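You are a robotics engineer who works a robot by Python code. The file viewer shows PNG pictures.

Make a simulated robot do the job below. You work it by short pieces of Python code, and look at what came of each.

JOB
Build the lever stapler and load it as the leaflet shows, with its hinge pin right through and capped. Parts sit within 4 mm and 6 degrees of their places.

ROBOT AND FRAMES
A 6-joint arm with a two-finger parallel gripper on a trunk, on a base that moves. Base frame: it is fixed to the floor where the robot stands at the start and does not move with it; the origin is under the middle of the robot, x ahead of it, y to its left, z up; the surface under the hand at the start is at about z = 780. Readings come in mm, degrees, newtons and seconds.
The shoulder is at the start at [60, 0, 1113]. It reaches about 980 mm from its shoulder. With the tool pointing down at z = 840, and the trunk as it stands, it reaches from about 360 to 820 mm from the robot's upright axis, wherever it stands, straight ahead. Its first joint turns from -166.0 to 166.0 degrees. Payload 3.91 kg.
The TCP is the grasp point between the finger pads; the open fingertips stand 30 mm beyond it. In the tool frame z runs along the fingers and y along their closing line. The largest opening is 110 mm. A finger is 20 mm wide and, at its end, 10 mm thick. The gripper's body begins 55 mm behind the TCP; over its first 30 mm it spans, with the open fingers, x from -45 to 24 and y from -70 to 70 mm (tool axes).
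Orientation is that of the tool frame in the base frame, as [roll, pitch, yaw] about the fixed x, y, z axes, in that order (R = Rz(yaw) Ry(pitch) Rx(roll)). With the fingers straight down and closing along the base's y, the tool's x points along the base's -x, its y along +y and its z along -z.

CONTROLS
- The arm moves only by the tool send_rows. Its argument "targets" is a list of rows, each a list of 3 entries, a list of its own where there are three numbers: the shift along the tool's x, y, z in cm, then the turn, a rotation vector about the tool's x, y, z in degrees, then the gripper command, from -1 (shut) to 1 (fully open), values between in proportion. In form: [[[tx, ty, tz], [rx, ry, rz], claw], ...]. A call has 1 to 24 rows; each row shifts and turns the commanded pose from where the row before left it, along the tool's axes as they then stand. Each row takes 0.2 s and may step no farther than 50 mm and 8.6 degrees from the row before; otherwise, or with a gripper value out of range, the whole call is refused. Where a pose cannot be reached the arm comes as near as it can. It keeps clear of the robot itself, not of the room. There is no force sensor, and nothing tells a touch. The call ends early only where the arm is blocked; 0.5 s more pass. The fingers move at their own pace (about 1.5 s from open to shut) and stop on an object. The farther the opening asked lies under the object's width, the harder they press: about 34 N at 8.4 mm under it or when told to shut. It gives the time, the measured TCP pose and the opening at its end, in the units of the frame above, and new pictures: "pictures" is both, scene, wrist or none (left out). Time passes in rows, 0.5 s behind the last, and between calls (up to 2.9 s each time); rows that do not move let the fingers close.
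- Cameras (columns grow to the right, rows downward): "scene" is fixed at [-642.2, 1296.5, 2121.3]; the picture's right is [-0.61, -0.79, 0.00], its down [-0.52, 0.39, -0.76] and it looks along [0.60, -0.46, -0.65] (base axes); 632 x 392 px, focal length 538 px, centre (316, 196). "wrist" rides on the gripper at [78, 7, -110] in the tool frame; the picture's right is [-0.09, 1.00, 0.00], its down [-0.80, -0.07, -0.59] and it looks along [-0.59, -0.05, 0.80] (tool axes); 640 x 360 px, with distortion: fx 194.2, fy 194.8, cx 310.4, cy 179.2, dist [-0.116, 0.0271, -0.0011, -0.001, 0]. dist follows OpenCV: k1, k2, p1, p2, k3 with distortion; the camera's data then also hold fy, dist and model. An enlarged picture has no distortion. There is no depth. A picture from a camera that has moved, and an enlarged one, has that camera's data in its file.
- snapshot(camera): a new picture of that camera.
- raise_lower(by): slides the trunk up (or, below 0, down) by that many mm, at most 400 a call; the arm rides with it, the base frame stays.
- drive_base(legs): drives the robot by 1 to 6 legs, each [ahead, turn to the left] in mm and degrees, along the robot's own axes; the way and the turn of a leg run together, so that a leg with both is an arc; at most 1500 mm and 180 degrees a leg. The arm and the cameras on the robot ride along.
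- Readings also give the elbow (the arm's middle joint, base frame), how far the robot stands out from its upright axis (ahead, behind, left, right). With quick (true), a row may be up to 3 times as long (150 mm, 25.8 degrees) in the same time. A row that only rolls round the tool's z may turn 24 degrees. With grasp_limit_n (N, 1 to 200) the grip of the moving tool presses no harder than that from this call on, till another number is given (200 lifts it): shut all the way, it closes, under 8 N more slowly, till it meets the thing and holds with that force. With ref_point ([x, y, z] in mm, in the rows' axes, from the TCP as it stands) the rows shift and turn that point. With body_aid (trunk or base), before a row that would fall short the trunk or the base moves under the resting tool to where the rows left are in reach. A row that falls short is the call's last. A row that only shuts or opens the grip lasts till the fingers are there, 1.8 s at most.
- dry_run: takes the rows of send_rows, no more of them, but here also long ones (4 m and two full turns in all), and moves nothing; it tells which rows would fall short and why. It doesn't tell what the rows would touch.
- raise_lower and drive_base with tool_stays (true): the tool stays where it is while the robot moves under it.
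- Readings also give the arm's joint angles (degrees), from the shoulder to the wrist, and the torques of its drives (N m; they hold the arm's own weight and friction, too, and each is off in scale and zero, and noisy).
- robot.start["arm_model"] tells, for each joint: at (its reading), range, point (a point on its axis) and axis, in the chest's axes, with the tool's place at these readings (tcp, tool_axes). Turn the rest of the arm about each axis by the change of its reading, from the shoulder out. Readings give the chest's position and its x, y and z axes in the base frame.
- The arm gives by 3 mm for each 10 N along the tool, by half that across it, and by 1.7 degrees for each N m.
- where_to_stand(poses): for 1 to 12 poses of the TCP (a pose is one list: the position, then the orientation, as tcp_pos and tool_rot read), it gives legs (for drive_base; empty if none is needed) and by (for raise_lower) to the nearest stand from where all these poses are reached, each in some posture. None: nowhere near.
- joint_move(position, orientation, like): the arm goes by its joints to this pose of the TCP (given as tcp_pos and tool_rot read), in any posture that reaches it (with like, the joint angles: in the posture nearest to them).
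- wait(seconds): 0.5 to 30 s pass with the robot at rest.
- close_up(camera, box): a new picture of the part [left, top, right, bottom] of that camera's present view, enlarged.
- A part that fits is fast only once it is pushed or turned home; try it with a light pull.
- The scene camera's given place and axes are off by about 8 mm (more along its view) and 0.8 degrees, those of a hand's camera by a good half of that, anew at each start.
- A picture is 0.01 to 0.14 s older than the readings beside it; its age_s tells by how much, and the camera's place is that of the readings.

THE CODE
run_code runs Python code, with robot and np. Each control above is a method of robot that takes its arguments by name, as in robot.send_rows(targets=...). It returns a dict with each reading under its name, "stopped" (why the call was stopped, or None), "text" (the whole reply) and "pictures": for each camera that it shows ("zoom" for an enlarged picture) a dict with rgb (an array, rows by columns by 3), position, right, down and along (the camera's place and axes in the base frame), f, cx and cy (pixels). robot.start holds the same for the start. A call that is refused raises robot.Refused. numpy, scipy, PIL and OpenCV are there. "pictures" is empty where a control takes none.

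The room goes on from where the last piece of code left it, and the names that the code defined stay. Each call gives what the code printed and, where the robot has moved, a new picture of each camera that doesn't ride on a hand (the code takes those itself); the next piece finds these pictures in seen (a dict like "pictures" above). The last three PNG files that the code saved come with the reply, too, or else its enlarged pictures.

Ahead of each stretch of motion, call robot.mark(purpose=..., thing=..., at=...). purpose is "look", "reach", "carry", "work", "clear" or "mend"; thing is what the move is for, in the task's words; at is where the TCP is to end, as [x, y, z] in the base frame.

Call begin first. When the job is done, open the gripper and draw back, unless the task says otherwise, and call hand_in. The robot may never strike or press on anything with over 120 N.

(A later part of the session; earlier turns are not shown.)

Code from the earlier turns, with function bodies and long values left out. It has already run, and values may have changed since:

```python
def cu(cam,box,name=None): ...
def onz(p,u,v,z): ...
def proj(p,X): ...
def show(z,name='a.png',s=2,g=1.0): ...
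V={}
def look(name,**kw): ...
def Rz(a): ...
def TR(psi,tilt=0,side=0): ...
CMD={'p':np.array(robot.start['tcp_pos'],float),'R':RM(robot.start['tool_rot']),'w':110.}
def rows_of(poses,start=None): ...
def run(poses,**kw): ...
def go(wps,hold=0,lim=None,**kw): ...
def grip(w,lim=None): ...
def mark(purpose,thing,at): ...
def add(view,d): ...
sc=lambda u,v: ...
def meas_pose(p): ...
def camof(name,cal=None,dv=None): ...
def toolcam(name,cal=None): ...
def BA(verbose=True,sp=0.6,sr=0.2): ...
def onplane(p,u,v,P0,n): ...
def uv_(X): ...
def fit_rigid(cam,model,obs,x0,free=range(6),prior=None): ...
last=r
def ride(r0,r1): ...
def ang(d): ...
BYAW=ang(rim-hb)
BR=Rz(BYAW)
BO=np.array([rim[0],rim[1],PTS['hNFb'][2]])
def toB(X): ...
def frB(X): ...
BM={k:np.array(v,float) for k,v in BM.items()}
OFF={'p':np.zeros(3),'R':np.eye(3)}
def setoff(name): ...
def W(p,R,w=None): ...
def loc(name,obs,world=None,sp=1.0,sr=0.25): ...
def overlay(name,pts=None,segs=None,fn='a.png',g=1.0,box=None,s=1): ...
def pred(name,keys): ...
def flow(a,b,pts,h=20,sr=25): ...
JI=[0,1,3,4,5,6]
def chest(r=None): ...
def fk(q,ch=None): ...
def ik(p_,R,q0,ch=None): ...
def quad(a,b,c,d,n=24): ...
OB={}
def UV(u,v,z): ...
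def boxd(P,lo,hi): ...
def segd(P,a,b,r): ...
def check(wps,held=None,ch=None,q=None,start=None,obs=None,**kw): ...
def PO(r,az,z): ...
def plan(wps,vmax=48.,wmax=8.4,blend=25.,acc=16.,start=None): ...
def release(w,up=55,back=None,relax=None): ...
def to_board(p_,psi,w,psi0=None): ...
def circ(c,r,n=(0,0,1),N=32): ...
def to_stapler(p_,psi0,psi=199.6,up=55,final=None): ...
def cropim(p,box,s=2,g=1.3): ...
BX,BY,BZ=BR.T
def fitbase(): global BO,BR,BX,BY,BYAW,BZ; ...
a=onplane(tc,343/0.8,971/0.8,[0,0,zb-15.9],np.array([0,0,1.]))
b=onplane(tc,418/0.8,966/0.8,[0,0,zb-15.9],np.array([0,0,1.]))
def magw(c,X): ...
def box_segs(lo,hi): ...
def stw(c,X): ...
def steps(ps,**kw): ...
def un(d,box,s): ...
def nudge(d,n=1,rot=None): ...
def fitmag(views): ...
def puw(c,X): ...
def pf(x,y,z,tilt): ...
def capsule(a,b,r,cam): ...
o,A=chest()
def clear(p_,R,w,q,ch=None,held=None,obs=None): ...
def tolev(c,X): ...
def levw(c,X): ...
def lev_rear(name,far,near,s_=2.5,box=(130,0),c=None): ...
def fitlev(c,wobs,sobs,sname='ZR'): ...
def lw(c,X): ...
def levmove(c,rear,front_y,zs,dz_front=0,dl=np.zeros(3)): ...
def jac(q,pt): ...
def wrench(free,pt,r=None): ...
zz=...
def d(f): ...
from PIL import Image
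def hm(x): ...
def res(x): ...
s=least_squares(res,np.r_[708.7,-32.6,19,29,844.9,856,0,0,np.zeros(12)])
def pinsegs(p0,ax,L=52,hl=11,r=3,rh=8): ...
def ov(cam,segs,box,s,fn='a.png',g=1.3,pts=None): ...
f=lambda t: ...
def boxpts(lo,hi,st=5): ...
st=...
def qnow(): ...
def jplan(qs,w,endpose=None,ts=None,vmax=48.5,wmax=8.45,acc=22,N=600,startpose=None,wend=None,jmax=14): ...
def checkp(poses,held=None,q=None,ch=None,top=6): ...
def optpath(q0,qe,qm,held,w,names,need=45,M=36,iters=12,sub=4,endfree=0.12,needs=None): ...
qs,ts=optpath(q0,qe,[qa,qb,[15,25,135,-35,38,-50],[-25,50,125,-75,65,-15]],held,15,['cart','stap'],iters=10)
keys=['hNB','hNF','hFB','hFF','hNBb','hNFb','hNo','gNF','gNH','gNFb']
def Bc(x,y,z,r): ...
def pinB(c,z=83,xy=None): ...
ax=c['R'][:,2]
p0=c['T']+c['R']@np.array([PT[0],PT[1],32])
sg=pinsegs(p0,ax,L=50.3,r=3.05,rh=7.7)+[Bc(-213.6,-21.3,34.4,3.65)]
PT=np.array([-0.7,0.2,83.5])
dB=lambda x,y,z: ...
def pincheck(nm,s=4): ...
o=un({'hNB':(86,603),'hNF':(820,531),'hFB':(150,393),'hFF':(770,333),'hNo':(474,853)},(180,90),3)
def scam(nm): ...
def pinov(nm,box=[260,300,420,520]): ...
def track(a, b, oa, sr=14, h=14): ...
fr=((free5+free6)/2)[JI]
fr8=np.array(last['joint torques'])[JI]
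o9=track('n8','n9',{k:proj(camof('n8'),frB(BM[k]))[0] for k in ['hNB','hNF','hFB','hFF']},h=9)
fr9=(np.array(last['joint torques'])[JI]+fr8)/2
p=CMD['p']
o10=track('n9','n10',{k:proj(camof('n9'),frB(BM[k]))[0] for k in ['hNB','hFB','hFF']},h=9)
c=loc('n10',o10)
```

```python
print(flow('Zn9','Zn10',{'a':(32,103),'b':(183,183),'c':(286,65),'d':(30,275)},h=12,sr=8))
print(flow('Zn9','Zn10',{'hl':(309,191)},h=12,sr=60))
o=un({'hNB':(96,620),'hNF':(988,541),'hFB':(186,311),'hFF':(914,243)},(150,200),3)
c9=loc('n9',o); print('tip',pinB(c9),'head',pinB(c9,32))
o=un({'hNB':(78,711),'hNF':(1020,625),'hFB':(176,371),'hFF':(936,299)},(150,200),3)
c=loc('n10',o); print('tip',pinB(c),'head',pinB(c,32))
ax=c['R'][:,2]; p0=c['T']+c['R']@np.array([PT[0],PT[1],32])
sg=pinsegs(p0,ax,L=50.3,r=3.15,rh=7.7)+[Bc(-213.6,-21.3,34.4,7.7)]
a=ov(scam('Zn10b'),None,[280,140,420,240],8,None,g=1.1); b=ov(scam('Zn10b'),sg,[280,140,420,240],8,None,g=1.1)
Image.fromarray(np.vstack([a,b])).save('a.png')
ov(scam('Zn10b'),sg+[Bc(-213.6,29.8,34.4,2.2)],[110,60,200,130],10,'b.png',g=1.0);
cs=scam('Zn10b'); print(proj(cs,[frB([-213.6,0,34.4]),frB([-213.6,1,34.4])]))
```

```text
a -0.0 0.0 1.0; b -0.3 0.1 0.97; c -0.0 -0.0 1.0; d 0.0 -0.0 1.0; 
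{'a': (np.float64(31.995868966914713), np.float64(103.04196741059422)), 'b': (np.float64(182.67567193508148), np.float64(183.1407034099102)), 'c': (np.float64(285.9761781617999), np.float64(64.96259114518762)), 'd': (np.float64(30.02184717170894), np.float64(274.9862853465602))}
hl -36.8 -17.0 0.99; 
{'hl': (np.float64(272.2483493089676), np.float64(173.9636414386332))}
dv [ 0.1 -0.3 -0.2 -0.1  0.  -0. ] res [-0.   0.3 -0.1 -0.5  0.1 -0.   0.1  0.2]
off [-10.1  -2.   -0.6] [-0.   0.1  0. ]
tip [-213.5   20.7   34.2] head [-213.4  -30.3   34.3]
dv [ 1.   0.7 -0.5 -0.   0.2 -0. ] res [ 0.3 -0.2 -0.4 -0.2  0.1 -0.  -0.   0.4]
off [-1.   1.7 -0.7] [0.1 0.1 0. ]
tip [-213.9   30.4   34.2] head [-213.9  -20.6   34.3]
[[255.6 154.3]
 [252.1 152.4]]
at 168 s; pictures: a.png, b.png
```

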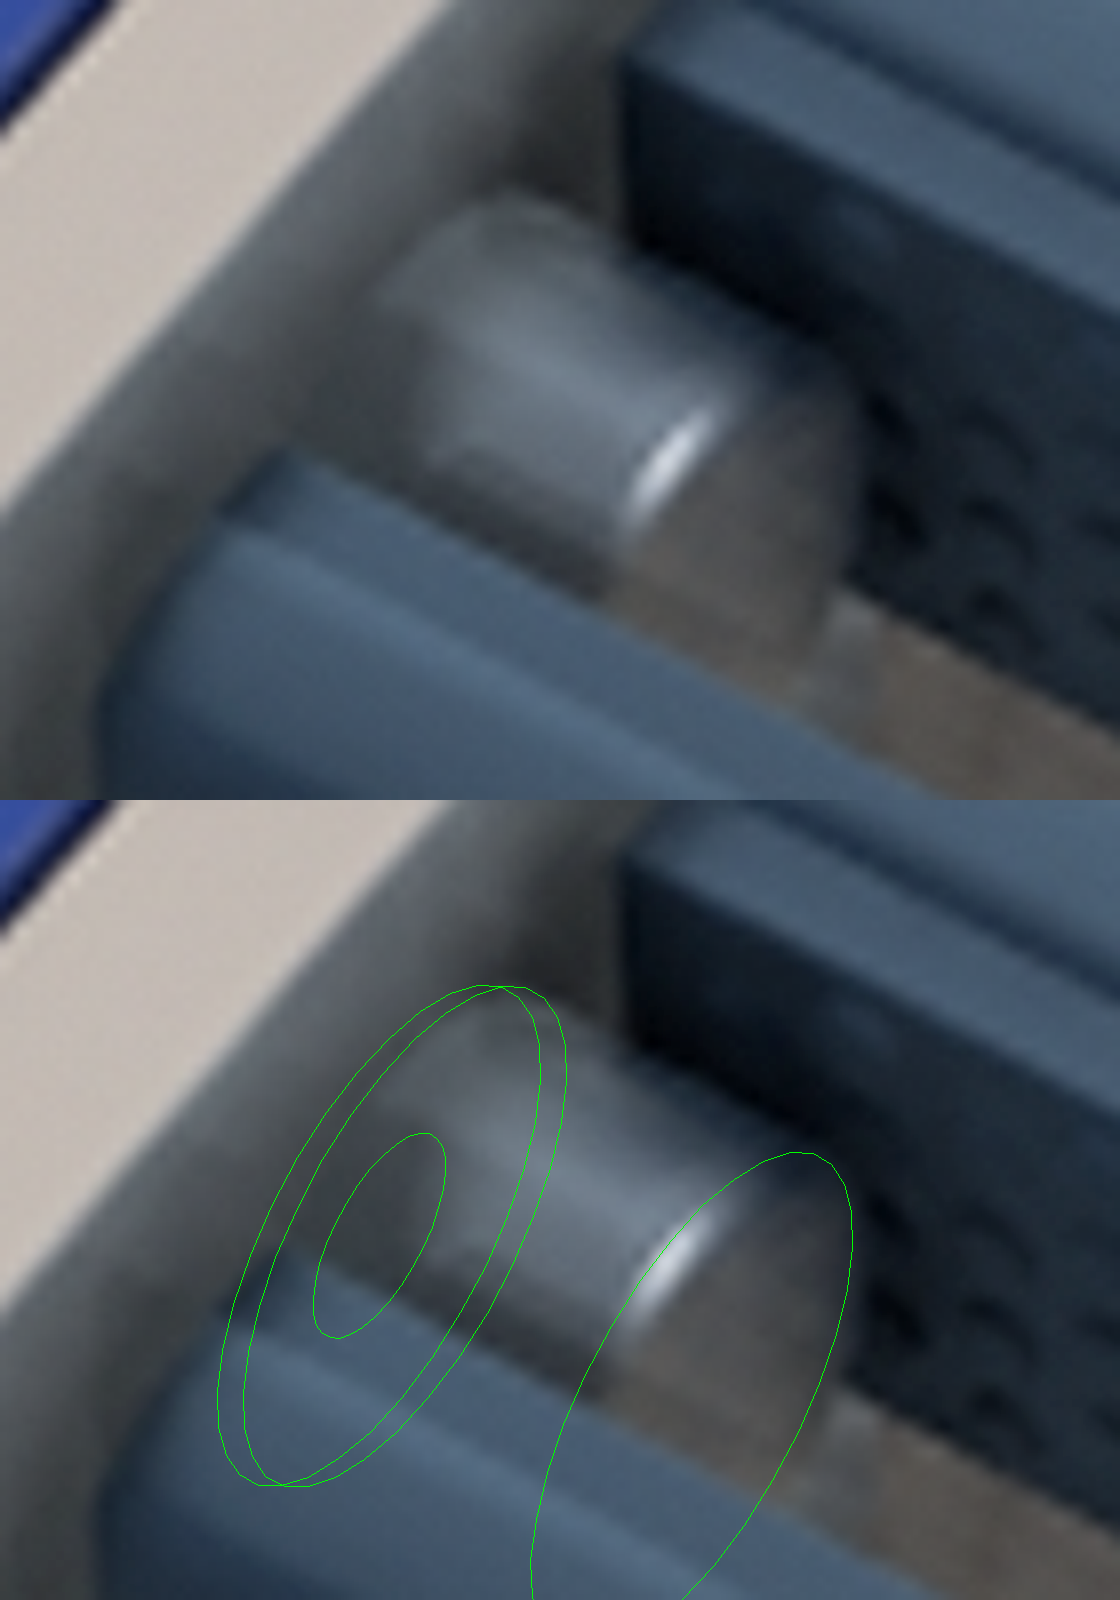

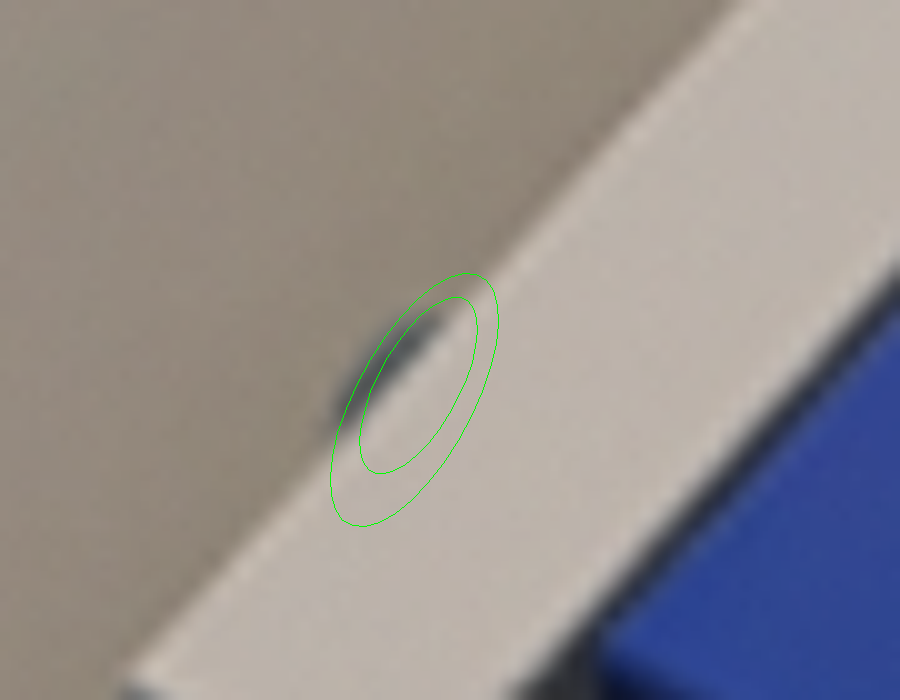

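```python
r=nudge(dB(0,-3.2,0))
c=pincheck('n11')
wrench(fr9,c['T']+c['R']@PT)
print(flow('Zn10','Zn11',{'a':(32,103),'c':(286,65),'d':(30,275),'hl':(272,174)},h=12,sr=15))
show(V['Zn11'],'b.png',s=2,g=1.1)
```

```text
t 168.5 tcp [212.7, 797.6, 833.7] d [-1.2  1.1  0.2] rot [-46.3, -89.8, -113.9] drot [ 0.2 -0.1  0. ] w 14.4 stop None
   q [-25.6, 82.7, 0.0, 90.9, -98.8, 89.2, -6.1] tq [-0.52, -22.05, -1.21, -2.65, -0.26, 0.79, -0.12] chest [95.0, 200.7, 1182.8]
tip(meas) [-213.5   28.1   35.7]
{'hNB': [177.7, 438.0], 'hNF': [485.4, 409.7], 'hFB': [209.0, 327.5], 'hFF': [458.3, 304.4], 'hNo': [341.9, 535.1]}
force by arm (base-local) [-1.78 -1.77 -0.09] moment [-0.19 -0.   -0.47]
a -0.0 0.0 1.0; c -0.0 -0.0 1.0; d -0.0 0.0 1.0; hl 1.9 1.1 1.0; 
{'a': (np.float64(31.991372478194535), np.float64(103.00798486359417)), 'c': (np.float64(285.9899869589135), np.float64(64.98478449508548)), 'd': (np.float64(29.97814552858472), np.float64(275.0109650231898)), 'hl': (np.float64(273.93335896730423), np.float64(175.0529668852687))}
at 168 s; pictures: scene, b.png
```

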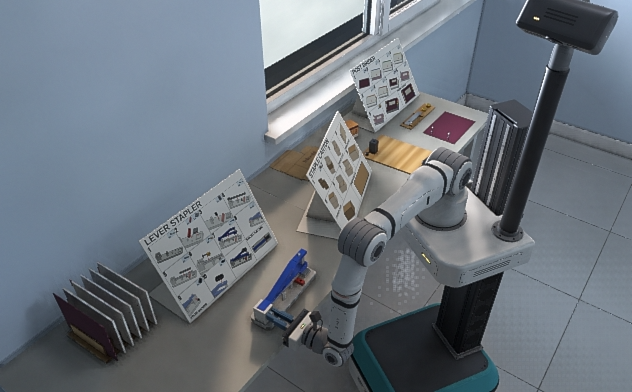

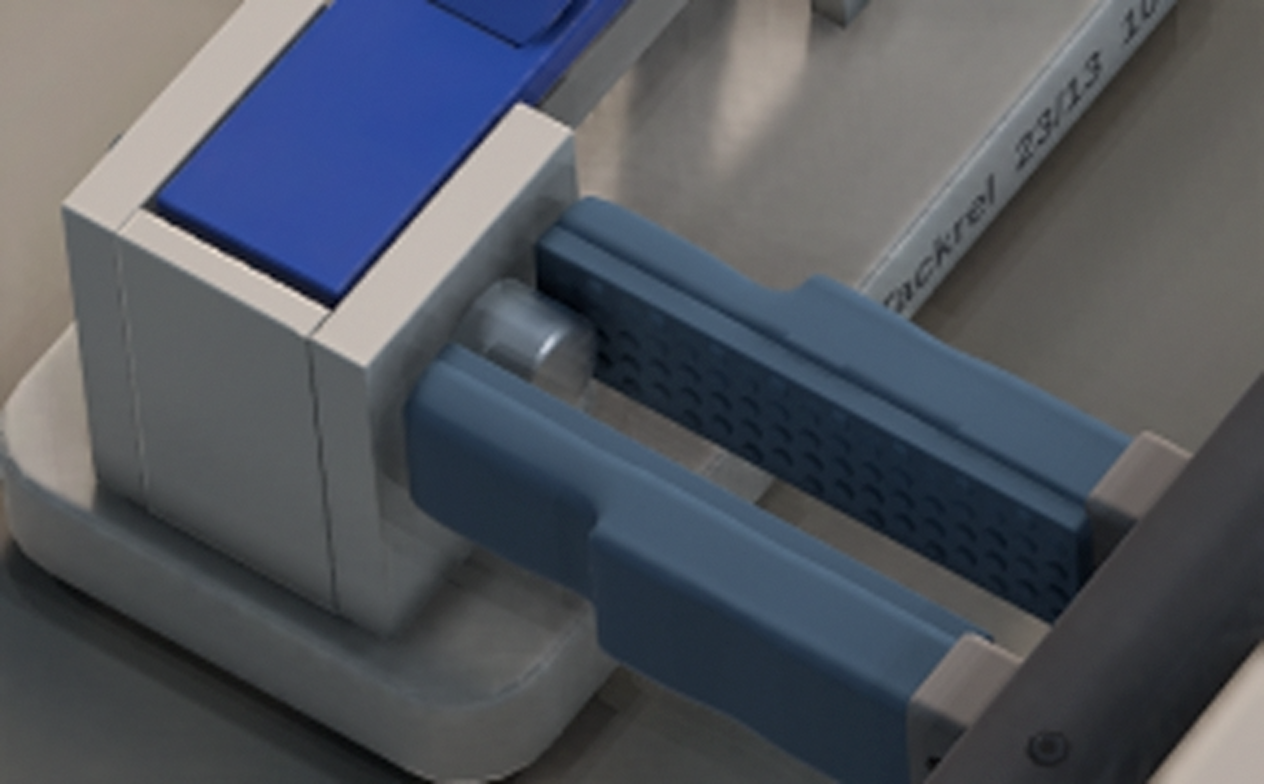

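```python
r=nudge(dB(0.2,-2.0,0))
c=pincheck('n12')
wrench(fr9,c['T']+c['R']@PT)
print(flow('Zn10','Zn12',{'a':(32,103),'c':(286,65),'d':(30,275),'hl':(272,174)},h=12,sr=15))
show(V['Zn12'],'b.png',s=2,g=1.1)
```

```text
t 169.0 tcp [211.4, 798.1, 833.4] d [-0.7  2.4 -0.1] rot [-46.7, -89.8, -113.5] drot [ 0.2 -0.1 -0. ] w 14.4 stop None
   q [-25.8, 82.7, 0.0, 91.0, -98.6, 89.2, -6.1] tq [-0.07, -22.14, -1.24, -2.25, -0.5, 0.77, -0.17] chest [95.1, 200.7, 1182.8]
tip(meas) [-213.7   26.7   35.1]
{'hNB': [179.4, 429.0], 'hNF': [485.6, 400.5], 'hFB': [210.2, 320.6], 'hFF': [458.5, 297.2], 'hNo': [342.8, 526.0]}
force by arm (base-local) [-0.88 -0.49  0.5 ] moment [-0.35 -0.05  0.03]
a 0.0 0.0 1.0; c -0.0 -0.0 1.0; d -0.0 0.0 1.0; hl 6.3 4.2 0.99; 
{'a': (np.float64(32.012195874005556), np.float64(103.0086410054937)), 'c': (np.float64(285.9724966417998), np.float64(64.98952892795205)), 'd': (np.float64(29.97633656859398), np.float64(275.01601505093277)), 'hl': (np.float64(278.33197900652885), np.float64(178.23206344246864))}
at 169 s; pictures: scene, b.png
```

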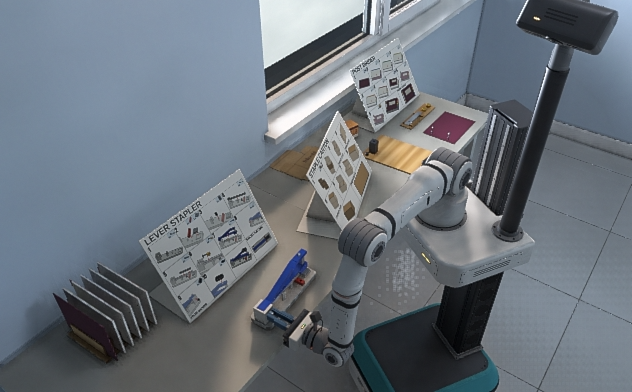

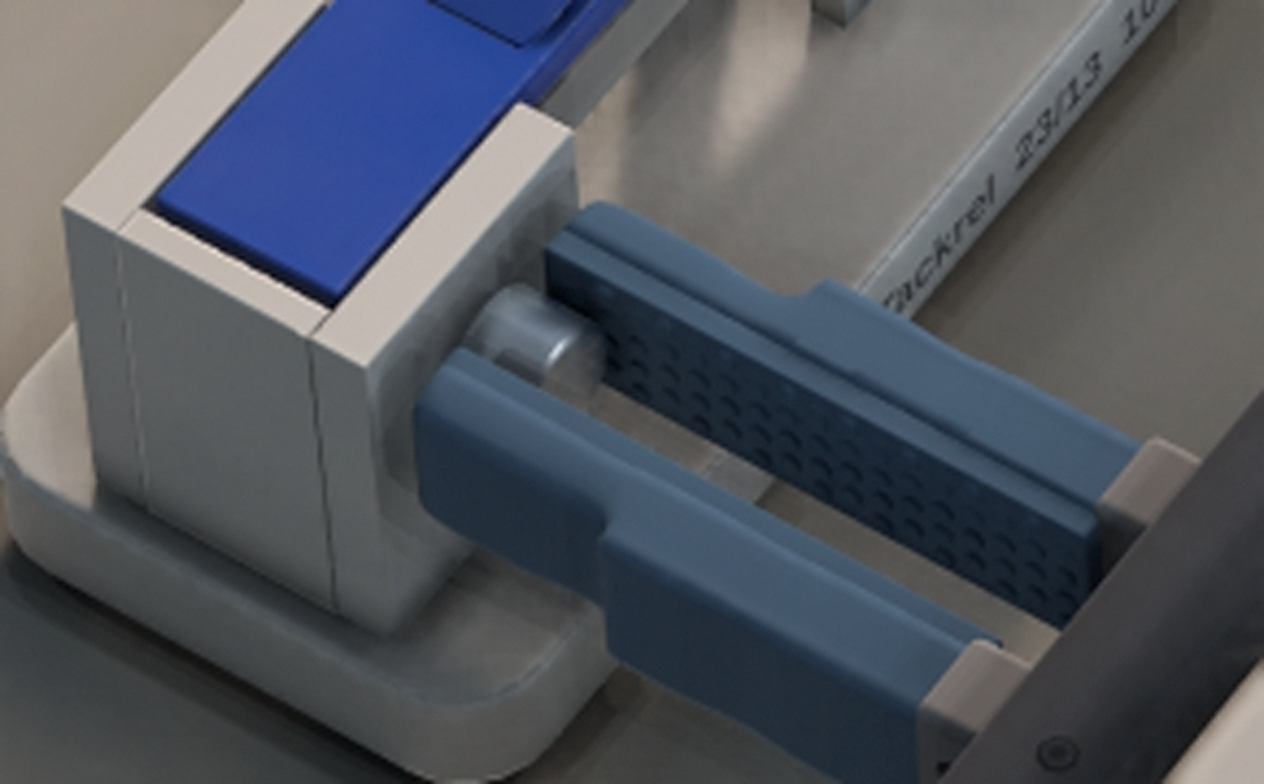

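```python
p=CMD['p']
r=run([(p+dB(0,y,0),CMD['R'],0) for y in (3,5.5,7.7)])
c=pincheck('n13')
wrench(fr9,c['T']+c['R']@PT)
print(flow('Zn10','Zn13',{'a':(32,103),'c':(286,65),'d':(30,275),'hl':(272,174)},h=12,sr=15))
show(V['Zn13'],'b.png',s=2,g=1.1)
```

```text
t 169.8 tcp [214.6, 800.2, 834.4] d [-4.7  1.9  0.9] rot [-43.1, -89.7, -117.2] drot [ 0.3 -0.1 -0.1] w 14.4 stop None
   q [-25.3, 82.7, 0.0, 90.9, -99.1, 89.2, -6.1] tq [4.06, -22.94, -1.01, -2.86, -0.32, 0.78, -0.08] chest [94.6, 200.4, 1182.8]
tip(meas) [-214.4   30.7   35.6]
{'hNB': [181.5, 446.0], 'hNF': [493.8, 417.0], 'hFB': [212.8, 332.4], 'hFF': [465.2, 308.7], 'hNo': [347.9, 543.8]}
force by arm (base-local) [-0.84  7.84  0.98] moment [-0.49  0.04 -0.14]
a -2.1 -0.9 1.0; c -2.0 -0.6 0.98; d -0.3 0.1 0.99; hl -2.9 -0.1 0.99; 
{'a': (np.float64(29.93278308212757), np.float64(102.14262494444847)), 'c': (np.float64(283.95861749723554), np.float64(64.43232709169388)), 'd': (np.float64(29.663307636976242), np.float64(275.11852506548166)), 'hl': (np.float64(269.12468027323484), np.float64(173.90861156582832))}
at 170 s; pictures: scene, b.png
```

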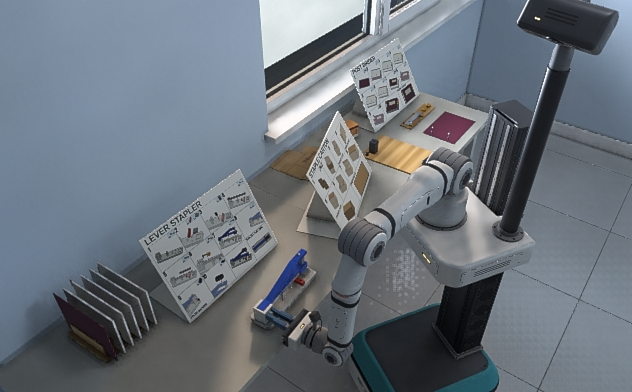

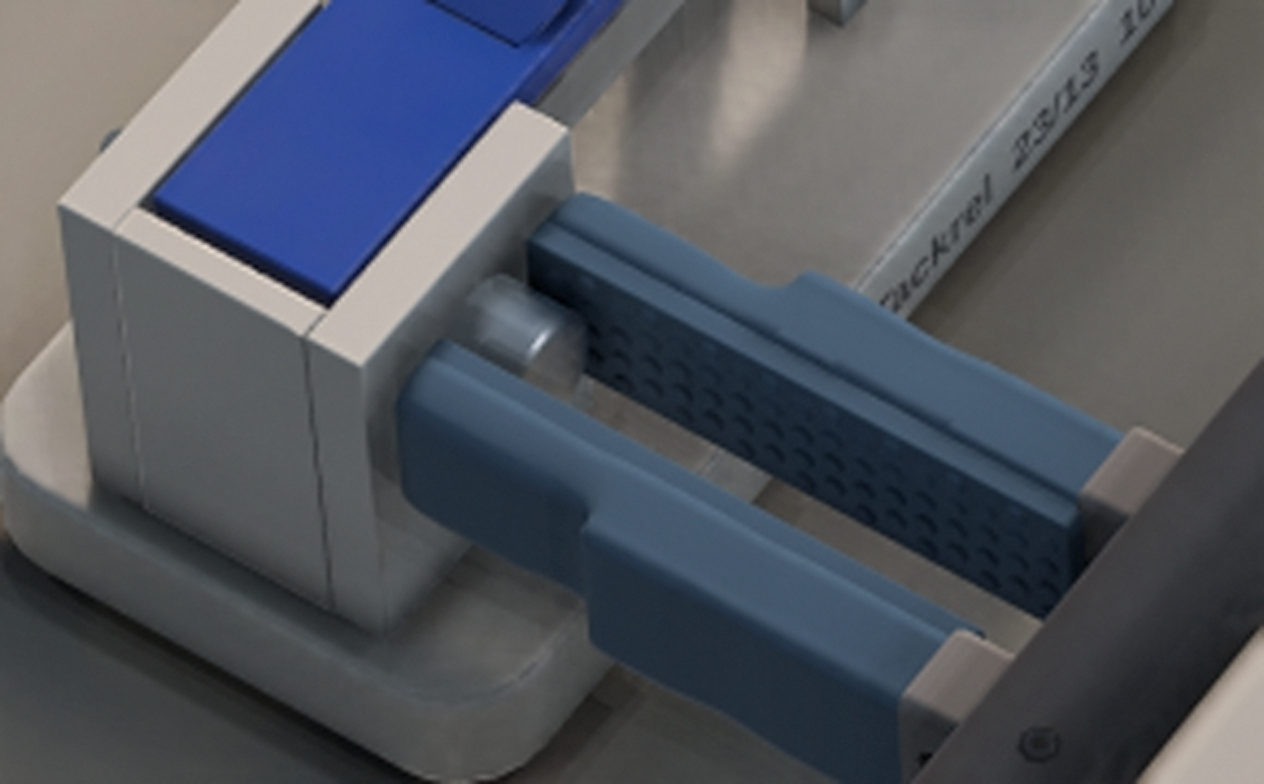

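```python
mark('clear','hinge pin',np.array(last['tcp_pos'])-BY*40+[0,0,20])
p=CMD['p']+dB(0.5,-4.3,0); R=CMD['R']
r=run([(p,R,0),(p,R,27),(p+dB(0,-8,0),R,27),(p+dB(0,-24,5),R,27),(p+dB(0,-36,18),R,27)])
look('n14',xr=(-0.45,0.62),yr=(-0.7,0.0)); V['Zn14']=cu('scene',[254,300,296,330]); V['Zn14b']=cu('scene',[247,298,289,328])
print(flow('Zn10','Zn14',{'a':(32,103),'c':(286,65),'d':(30,275),'hl':(272,174)},h=12,sr=15))
show(V['n14'],'a.png',s=1.2,g=1.1); show(V['Zn14b'],'b.png',s=2,g=1.1)
```

```text
t 171.4 tcp [181.2, 786.5, 849.2] d [-0.4  2.3 -2.3] rot [-57.7, -89.7, -102.5] drot [ 0.3 -0.1  0. ] w 26.5 stop None
   q [-29.7, 80.0, 0.0, 94.2, -94.8, 89.6, -5.5] tq [0.03, -21.32, -0.91, -1.79, -0.09, 1.23, -0.28] chest [95.1, 200.9, 1182.8]
a -3.6 -1.9 0.99; c -3.1 -0.9 0.98; d -3.7 -2.2 0.99; hl -0.7 -0.6 0.93; 
{'a': (np.float64(28.420249432325363), np.float64(101.13637501001358)), 'c': (np.float64(282.8888667523861), np.float64(64.06081346794963)), 'd': (np.float64(26.27059915661812), np.float64(272.81260228157043)), 'hl': (np.float64(271.2811746299267), np.float64(173.40846040844917))}
at 171 s; pictures: scene, a.png, b.png
```

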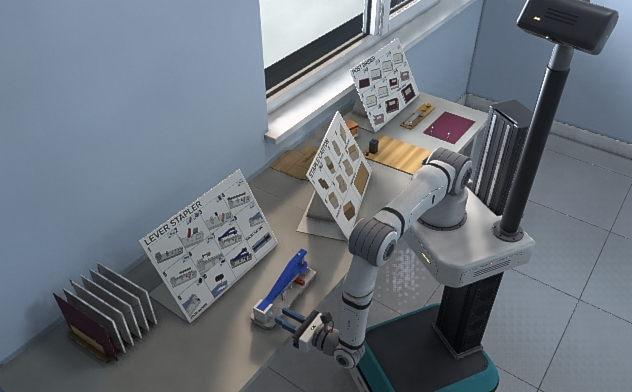

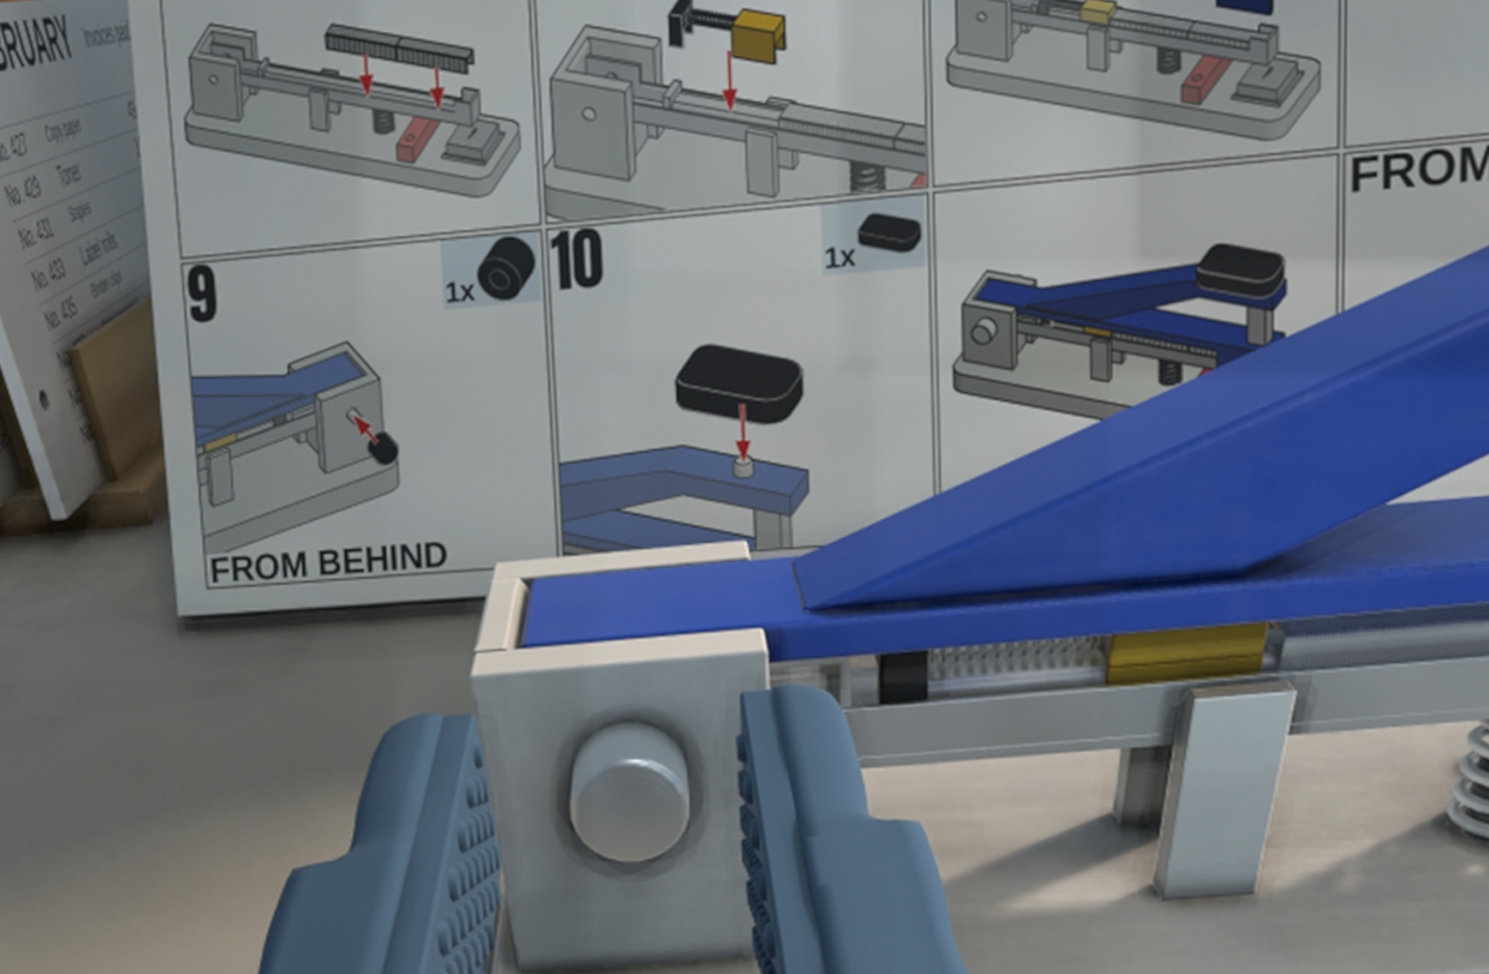

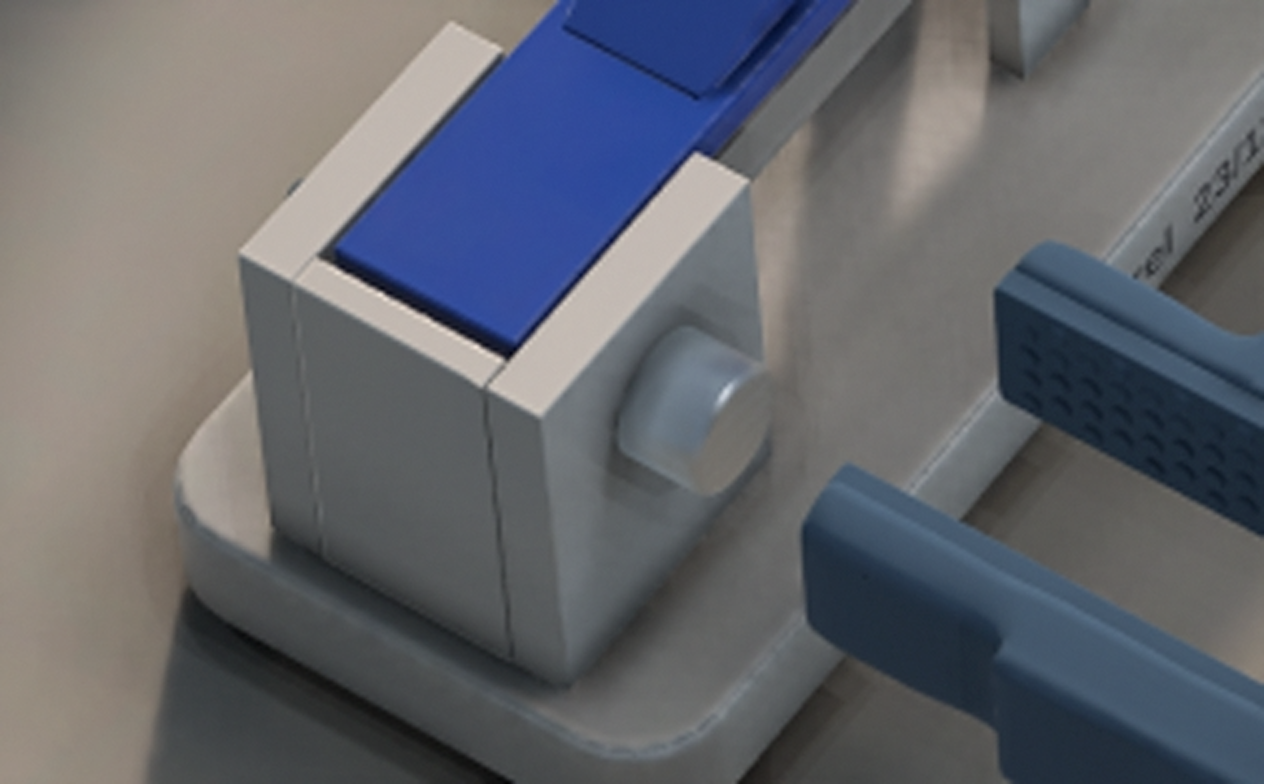

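```python
V['ZK2']=cu('scene',[225,270,330,340])
pts={'hFB':(181,212),'hFF':(226,163),'hNB':(245,245),'gN':(347,172),'red':(459,88),'redh':(447,60),'front':(528,14),'rear':(172,262)}
fl=flow('ZK0','ZK2',pts,h=9,sr=6)
cs=camof('ZK2')
zz={'hFB':50.5,'hFF':50.5,'hNB':50.5,'gN':0,'red':0,'redh':14,'front':0,'rear':0}
A=[];Bm=[]
for k in pts:
    a=toB(onz(cs,*pts[k],797.8+zz[k])); b=toB(onz(cs,*fl[k],797.8+zz[k])); print(k,a[:2],(b-a)[:2].round(2)); A.append(a);Bm.append(b-a)
A=np.array(A);Bm=np.array(Bm); print(np.polyfit(A[:,0],Bm[:,1],1)*[1000,1])
d(frB); d(toB)
show(V['ZK2'],'b.png',s=2)
```

```text
hFB -1.6 -0.9 0.97; hFF -1.2 -0.8 0.95; hNB -1.7 -0.4 0.95; gN -1.0 -0.2 0.98; red -0.7 0.1 0.98; redh -0.4 0.1 0.96; Traceback (most recent call last):
  File "code147", line 3, in <module>
    fl=flow('ZK0','ZK2',pts,h=9,sr=6)
  File "code25", line 11, in flow
    m=cv2.matchTemplate(s,t_,cv2.TM_CCOEFF_NORMED);j,i=np.unravel_index(m.argmax(),m.shape)
cv2.error: OpenCV(4.12.0) /io/opencv/modules/imgproc/src/templmatch.cpp:1179: error: (-215:Assertion failed) _img.size().height <= _templ.size().height && _img.size().width <= _templ.size().width in function 'matchTemplate'
at 171 s; pictures: 1157_zoom.png
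```

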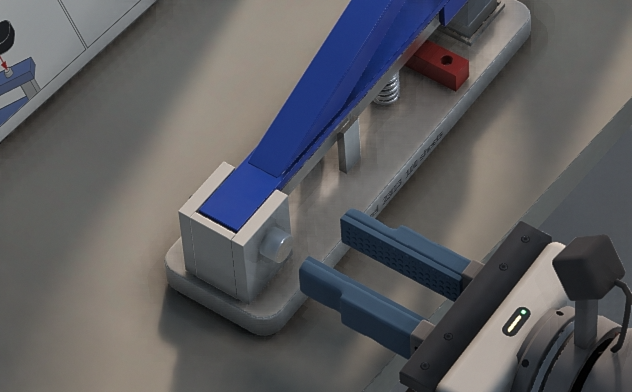

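```python
pts['front']=(528,22)
fl=flow('ZK0','ZK2',pts,h=9,sr=6)
cs=camof('ZK2')
zz={'hFB':50.5,'hFF':50.5,'hNB':50.5,'gN':0,'red':0,'redh':14,'front':0,'rear':0}
A=[];Bm=[]
for k in pts:
    a=toB(onz(cs,*pts[k],797.8+zz[k])); b=toB(onz(cs,*fl[k],797.8+zz[k])); print(k,a[:2],(b-a)[:2].round(2)); A.append(a);Bm.append(b-a)
A=np.array(A);Bm=np.array(Bm); pf=np.polyfit(A[:,0],Bm[:,1],1); print(pf*[1000,1])
d(frB); d(toB); print(BR)
show(V['ZK2'],'b.png',s=1)
```

```text
hFB -1.6 -0.9 0.97; hFF -1.2 -0.8 0.95; hNB -1.7 -0.4 0.95; gN -1.0 -0.2 0.98; red -0.7 0.1 0.98; redh -0.4 0.1 0.96; front -0.2 0.0 0.97; rear -1.1 -0.3 0.96; 
hFB [-233.3   20.8] [0.  1.1]
hFF [-194.2   20.5] [0.1 0.8]
hNB [-232.4  -20.8] [-0.2  0.9]
gN [-132.2  -12.6] [-0.2  0.6]
red [-48.3 -31.7] [-0.3  0.3]
redh [-44.5 -21.2] [-0.2  0.1]
front [ 15. -38.] [-0.1  0.1]
rear [-233.2   32. ] [-0.1  0.7]
[-3.5  0.1]
----- frB
np .array + NULL|self X CALL1 BR .T @ BO + RETURN_VALUE:
----- toB
np .array + NULL|self X CALL1 BO - BR @ RETURN_VALUE:
[[ 0.3  0.9  0. ]
 [-0.9  0.3 -0. ]
 [-0.   0.   1. ]]
at 171 s; pictures: b.png
```

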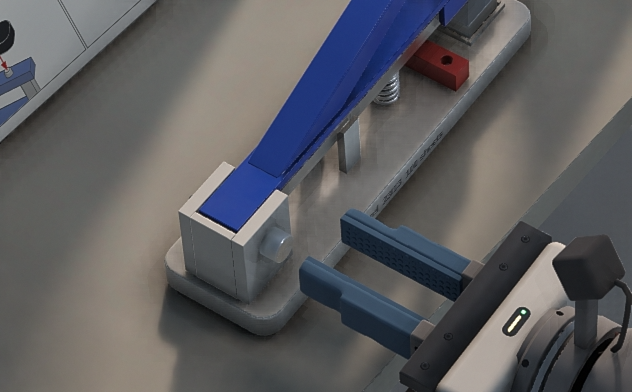

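```python
BO=BO+0.1*BY-0.1*BX; BR=Rz(-0.22)@BR; BX,BY,BZ=BR.T; BYAW-=0.22; PSI=BYAW+270; print(PSI)
OB['stap']=np.array([frB(x) for x in st])
uu,vv=np.meshgrid(np.arange(383,700,6.),np.arange(300,1000,6.))
OB['table']=np.array([UV(a,b,780.5) for a,b in zip(uu.ravel(),vv.ravel())])
SD=frB([-290,-35,0]); SD[2]=780.5; print('setdown',SD,uv_(SD))
def show_pose(nm,p_,R,q0,w=14):
    q,e=ik(p_,R,np.array(q0,float)); cl=clear(p_,R,w,q)
    print(nm,p_.round(),q.round(),round(e,2),[(k,round(v)) for k,v in sorted(cl.items(),key=lambda a:a[1])[:5]]); return q
for ps_ in [PSI,PSI-15,PSI-30]:
    qv=show_pose('vert',SD+[0,0,32],TR(ps_),[0,55,90,0,35,-120])
for al in [60,70,75,80]:
    R=TR(PSI,-al); fw=-np.array([np.cos(np.radians(PSI)),np.sin(np.radians(PSI)),0]); e=4
    corner=SD+[0,0,1.8]+fw*e; p_=corner-R@np.array([-10,0,30])
    ct=R.T@(SD+[0,0,5.75]-p_)
    show_pose('pick%d'%al,p_,R,[-25,80,90,-80,80,-20]); print('   cap in tool',ct)
    R2=TR(PSI,90-al); p2=frB([-213.6,21.3+5.75+12,34.2])-R2@ct
    show_pose('place',p2,R2,[5,55,85,30,45,-140])
show(V['ZK2'],'b.png',s=1)
```

```text
199.5706120686227
setdown [207.7 877.4 780.5] [442.9 785.4 780.5]
vert [208. 877. 812.] [  -6.   68.   78.    0.   35. -119.] 0.0 [('table-fing', 2), ('stap-body', 19), ('stap-fing', 23), ('stap-cam', 62), ('stap-wrist', 77)]
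vert [208. 877. 812.] [  -6.   68.   78.    0.   35. -104.] 0.0 [('table-fing', 2), ('stap-body', 19), ('stap-fing', 21), ('stap-cam', 57), ('stap-wrist', 77)]
vert [208. 877. 812.] [ -6.  68.  78.   0.  35. -89.] 0.0 [('table-fing', 2), ('stap-fing', 21), ('stap-body', 24), ('stap-cam', 56), ('stap-wrist', 77)]
pick60 [192. 872. 806.] [-24.  76.  84. -89.  58. -23.] 0.0 [('table-fing', 2), ('stap-fing', 23), ('table-body', 29), ('stap-body', 66), ('table-wrist', 81)]
   cap in tool [-8.6 -0.  24.6]
place [322. 837. 849.] [  12.   74.   61.   22.   70. -148.] 0.0 [('stap-fing', 14), ('leaf-cam', 22), ('table-fing', 38), ('stap-body', 63), ('leaf-wrist', 83)]
pick70 [188. 870. 802.] [-25.  81.  80. -92.  68. -20.] 0.0 [('table-fing', 2), ('stap-fing', 23), ('table-body', 24), ('stap-body', 73), ('table-wrist', 73)]
   cap in tool [-7.7 -0.  24.9]
place [318. 835. 853.] [  10.   68.   70.   17.   57. -145.] 0.0 [('stap-fing', 14), ('table-fing', 41), ('leaf-cam', 45), ('stap-body', 54), ('stap-wrist', 110)]
pick75 [187. 870. 800.] [-26.  83.  78. -93.  73. -19.] 0.0 [('table-fing', 2), ('table-body', 21), ('stap-fing', 23), ('table-wrist', 70), ('stap-body', 74)]
   cap in tool [-7.2  0.  25.1]
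place [316. 835. 854.] [   9.   66.   74.   14.   51. -143.] 0.0 [('stap-fing', 14), ('table-fing', 42), ('stap-body', 49), ('leaf-cam', 58), ('stap-wrist', 106)]
pick80 [185. 869. 797.] [-27.  86.  75. -94.  78. -19.] 0.0 [('table-fing', 2), ('table-body', 19), ('stap-fing', 23), ('table-wrist', 68), ('stap-body', 75)]
   cap in tool [-6.8 -0.  25.4]
place [314. 834. 856.] [   7.   64.   78.   11.   45. -139.] 0.0 [('stap-fing', 14), ('table-fing', 44), ('stap-body', 45), ('leaf-cam', 71), ('stap-wrist', 102)]
at 171 s; pictures: b.png
```

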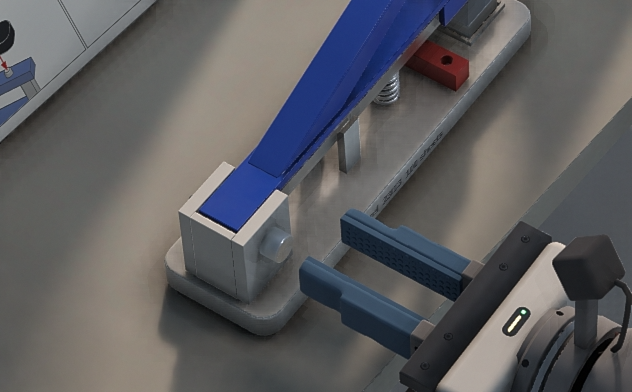

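```python
CAP=np.array([708.1,3.4,800.6])
CMD['p']=np.array(last['tcp_pos'],float); OFF['p']=np.zeros(3); OFF['R']=np.eye(3)
q0=qnow(); pe=CAP+[0,0,92]; Re=TR(109.5)
qe,_=ik(pe,Re,np.array([100,60,75,0,45,-136.]))
init=qs[1:-1][::-1].copy(); init[-1]=ik(np.array([610,70,990.]),TR(120),init[-1])[0]
qs2,ts2=optpath(q0,qe,init,None,27,['cart','stap','holder'],iters=10,need=42)
ps=jplan(qs2,27,endpose=(pe,Re),ts=ts2,jmax=16,acc=24,vmax=49.6,wmax=8.55,wend=24)
Q=checkp(ps,None)
for p_,q_ in zip(ps,Q[1:]): print(p_[0].round(),q_.round())
print(robot.dry_run(targets=rows_of(ps[:24]))['text'])
show(V['ZK2'],'b.png',s=1)
```

```text
opt 30.5 34.14359531803269
24 rows [('holder-fing', 18, 23), ('cart-fing', 35, 21), ('cart-body', 37, 21), ('stap-fing', 44, 0), ('table-body', 64, 0), ('table-fing', 69, 0)] 
 qend [  98.4   61.4   75.4    0.    43.2 -132.6] maxdq [11.7  7.1  8.8  9.3  6.2 15.5] q5min 21.0 q3max 141.0
[180. 773. 861.] [-30.  77.  98. -92.  86.  -5.]
[180. 741. 886.] [-31.  70. 106. -85.  80.  -5.]
[182. 707. 910.] [-31.  62. 113. -80.  74.  -6.]
[190. 674. 933.] [-30.  55. 119. -75.  68.  -8.]
[203. 645. 956.] [-27.  49. 124. -70.  63. -12.]
[225. 621. 978.] [-22.  41. 129. -67.  57. -18.]
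[253. 597. 999.] [-15.  35. 132. -63.  52. -27.]
[ 286.  570. 1018.] [ -6.  28. 135. -59.  46. -38.]
[ 319.  537. 1031.] [  4.  23. 137. -54.  41. -50.]
[ 348.  499. 1038.] [ 15.  19. 139. -48.  36. -64.]
[ 373.  458. 1040.] [ 26.  16. 141. -40.  32. -80.]
[ 395.  417. 1039.] [ 38.  15. 141. -31.  27. -95.]
[ 418.  375. 1036.] [  49.   14.  141.  -21.   24. -110.]
[ 441.  333. 1033.] [  60.   15.  140.  -13.   22. -123.]
[ 465.  291. 1029.] [  69.   17.  138.   -7.   21. -133.]
[ 489.  250. 1023.] [  76.   20.  134.   -2.   23. -139.]
[ 514.  209. 1015.] [  82.   24.  129.    0.   25. -143.]
[ 540.  170. 1003.] [  87.   29.  122.    1.   29. -144.]
[566. 133. 989.] [  91.   35.  114.    1.   34. -143.]
[594.  98. 971.] [  94.   40.  106.    0.   38. -141.]
[624.  65. 951.] [  96.   46.   97.   -0.   41. -139.]
[656.  38. 929.] [  97.   52.   89.   -0.   42. -136.]
[691.  14. 905.] [  98.   58.   80.   -0.   43. -134.]
[708.   3. 893.] [  98.   61.   75.    0.   43. -133.]
every row is in reach
at 171 s; pictures: scene, b.png
```

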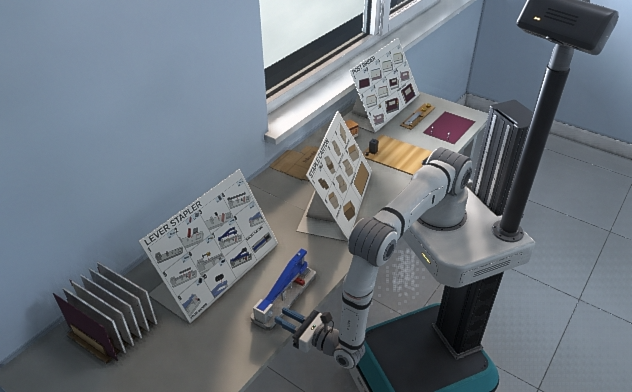

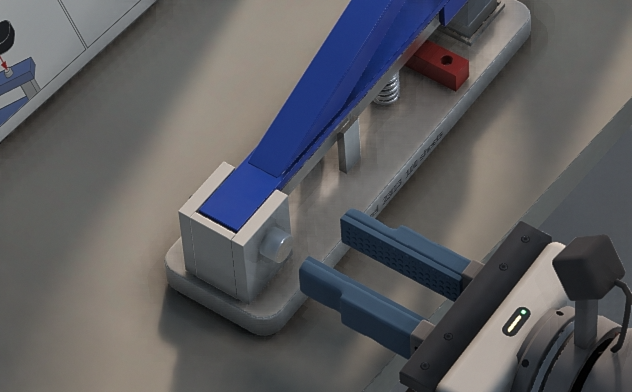

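```python
mark('reach','cap',[708.1,3.4,821])
r=run(ps)
look('c0',xr=(-0.35,0.35),yr=(-0.62,0.1))
c=camof('c0'); Pm=hm(s.x); Pm['hole']=np.array([s.x[0],s.x[1],s.x[4]])
H=np.array([Pm[k] for k in 'abcda'])
ov(c,[H,circ(CAP,7),circ(Pm['hole'],3.7)],[250,180,560,620],3,'a.png',g=1.3,pts=[Pm['a0'],Pm['b0']]);
```

```text
t 177.2 tcp [708.1, -0.9, 896.9] d [ 0.  -4.3  4.3] rot [-179.9, 0.2, -70.8] drot [ 0.2 -0.  -0.3] w 24.6 stop None
   q [98.8, 61.0, 0.0, 75.3, 0.3, 43.8, -133.0] tq [-0.02, -24.05, -1.08, -6.54, -0.14, 0.03, -0.05] chest [96.1, 199.6, 1182.2]
at 177 s; pictures: scene, a.png
```

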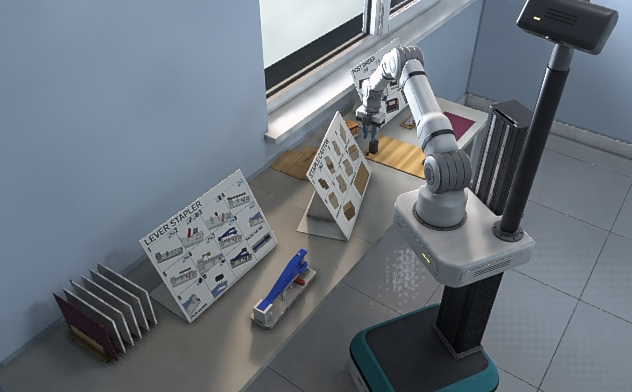

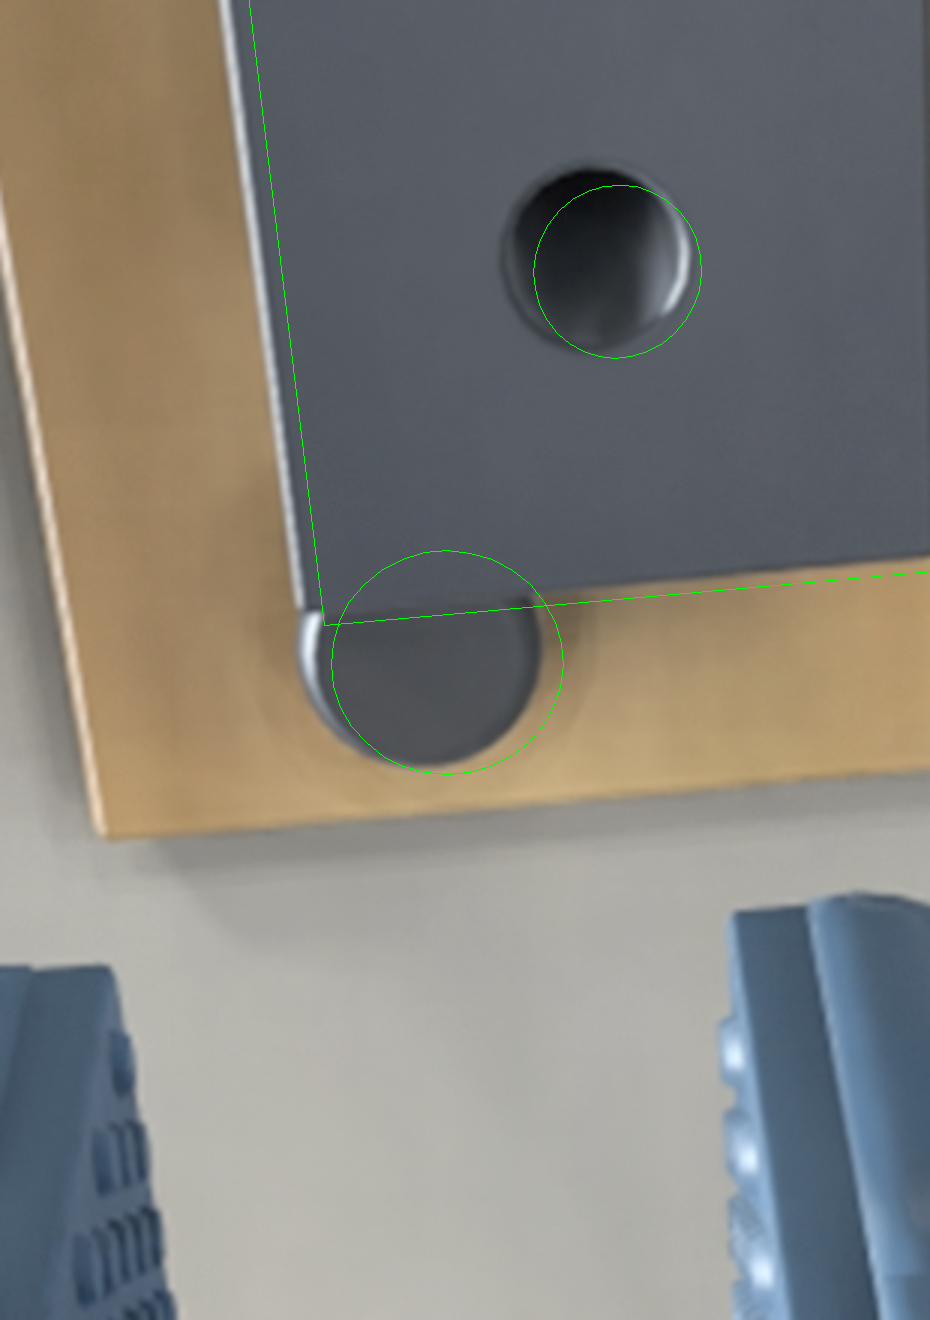

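```python
o=un({'hole':(597,258),'d':(301,613)},(250,180),3)
c=loc('c0',o,world=Pm)
u,v=un({'x':(420,651)},(250,180),3)['x']
print(onz(c,u,v,800.6), [onz(c,*un({'x':p_},(250,180),3)['x'],800.2) for p_ in [(298,655),(542,648)]])
CAP=onz(c,u,v,800.6)
print(c['T'],OFF['p'])
tgt=np.array([CAP[0],CAP[1],822.6])
# the arm's stop error tends to fall back, so take only part of it as lasting
wps=[W(tgt+[0,0,52],TR(109.5),24),W(tgt,TR(109.5),24)]
check(wps,acc=12)
r=go(wps,acc=12)
look('c1',xr=(-0.35,0.35),yr=(-0.75,0.15)); V['Zc1']=cu('scene',[358,136,384,160])
c=camof('c1')
ov(c,[H,circ(CAP,7.3),circ(Pm['hole'],3.7)],[150,150,660,900],1.8,'a.png',g=1.3);
show(V['Zc1'],'b.png',s=2,g=1.3)
```

```text
dv [-1.2  0.4 -0.1  0.   0.1  0. ] res [-0.5  0.1  0.6 -0. ]
off [-0.3 -3.9  4.1] [ 0.3  0.  -0.1]
[708.7   3.3 800.6] [array([715.8,   5.5, 800.2]), array([701.6,   1.5, 800.2])]
[707.8  -0.5 896.7] [-0.3 -3.9  4.1]
5 rows; min clear [('holder-fing', 12, 1), ('holder-body', 17, 4), ('cart-body', 43, 4), ('holder-cam', 54, 4)] 
  qend [  97.9   69.2   72.3   -0.4   38.4 -131.9] maxdq [0.2 2.7 1.2 0.1 1.5 0.2] q5min 38.0
t 179.0 tcp [709.4, 5.5, 820.2] d [ 0.4 -1.7  1.7] rot [179.7, -0.2, -70.7] drot [-0.   0.3 -0.3] w 24.6 stop None
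   q [98.1, 69.3, 0.0, 71.6, -0.4, 39.2, -131.8] tq [0.95, -24.97, -0.5, -5.39, -0.06, 0.08, -0.14] chest [96.1, 199.6, 1182.2]
at 179 s; pictures: scene, a.png, b.png
```

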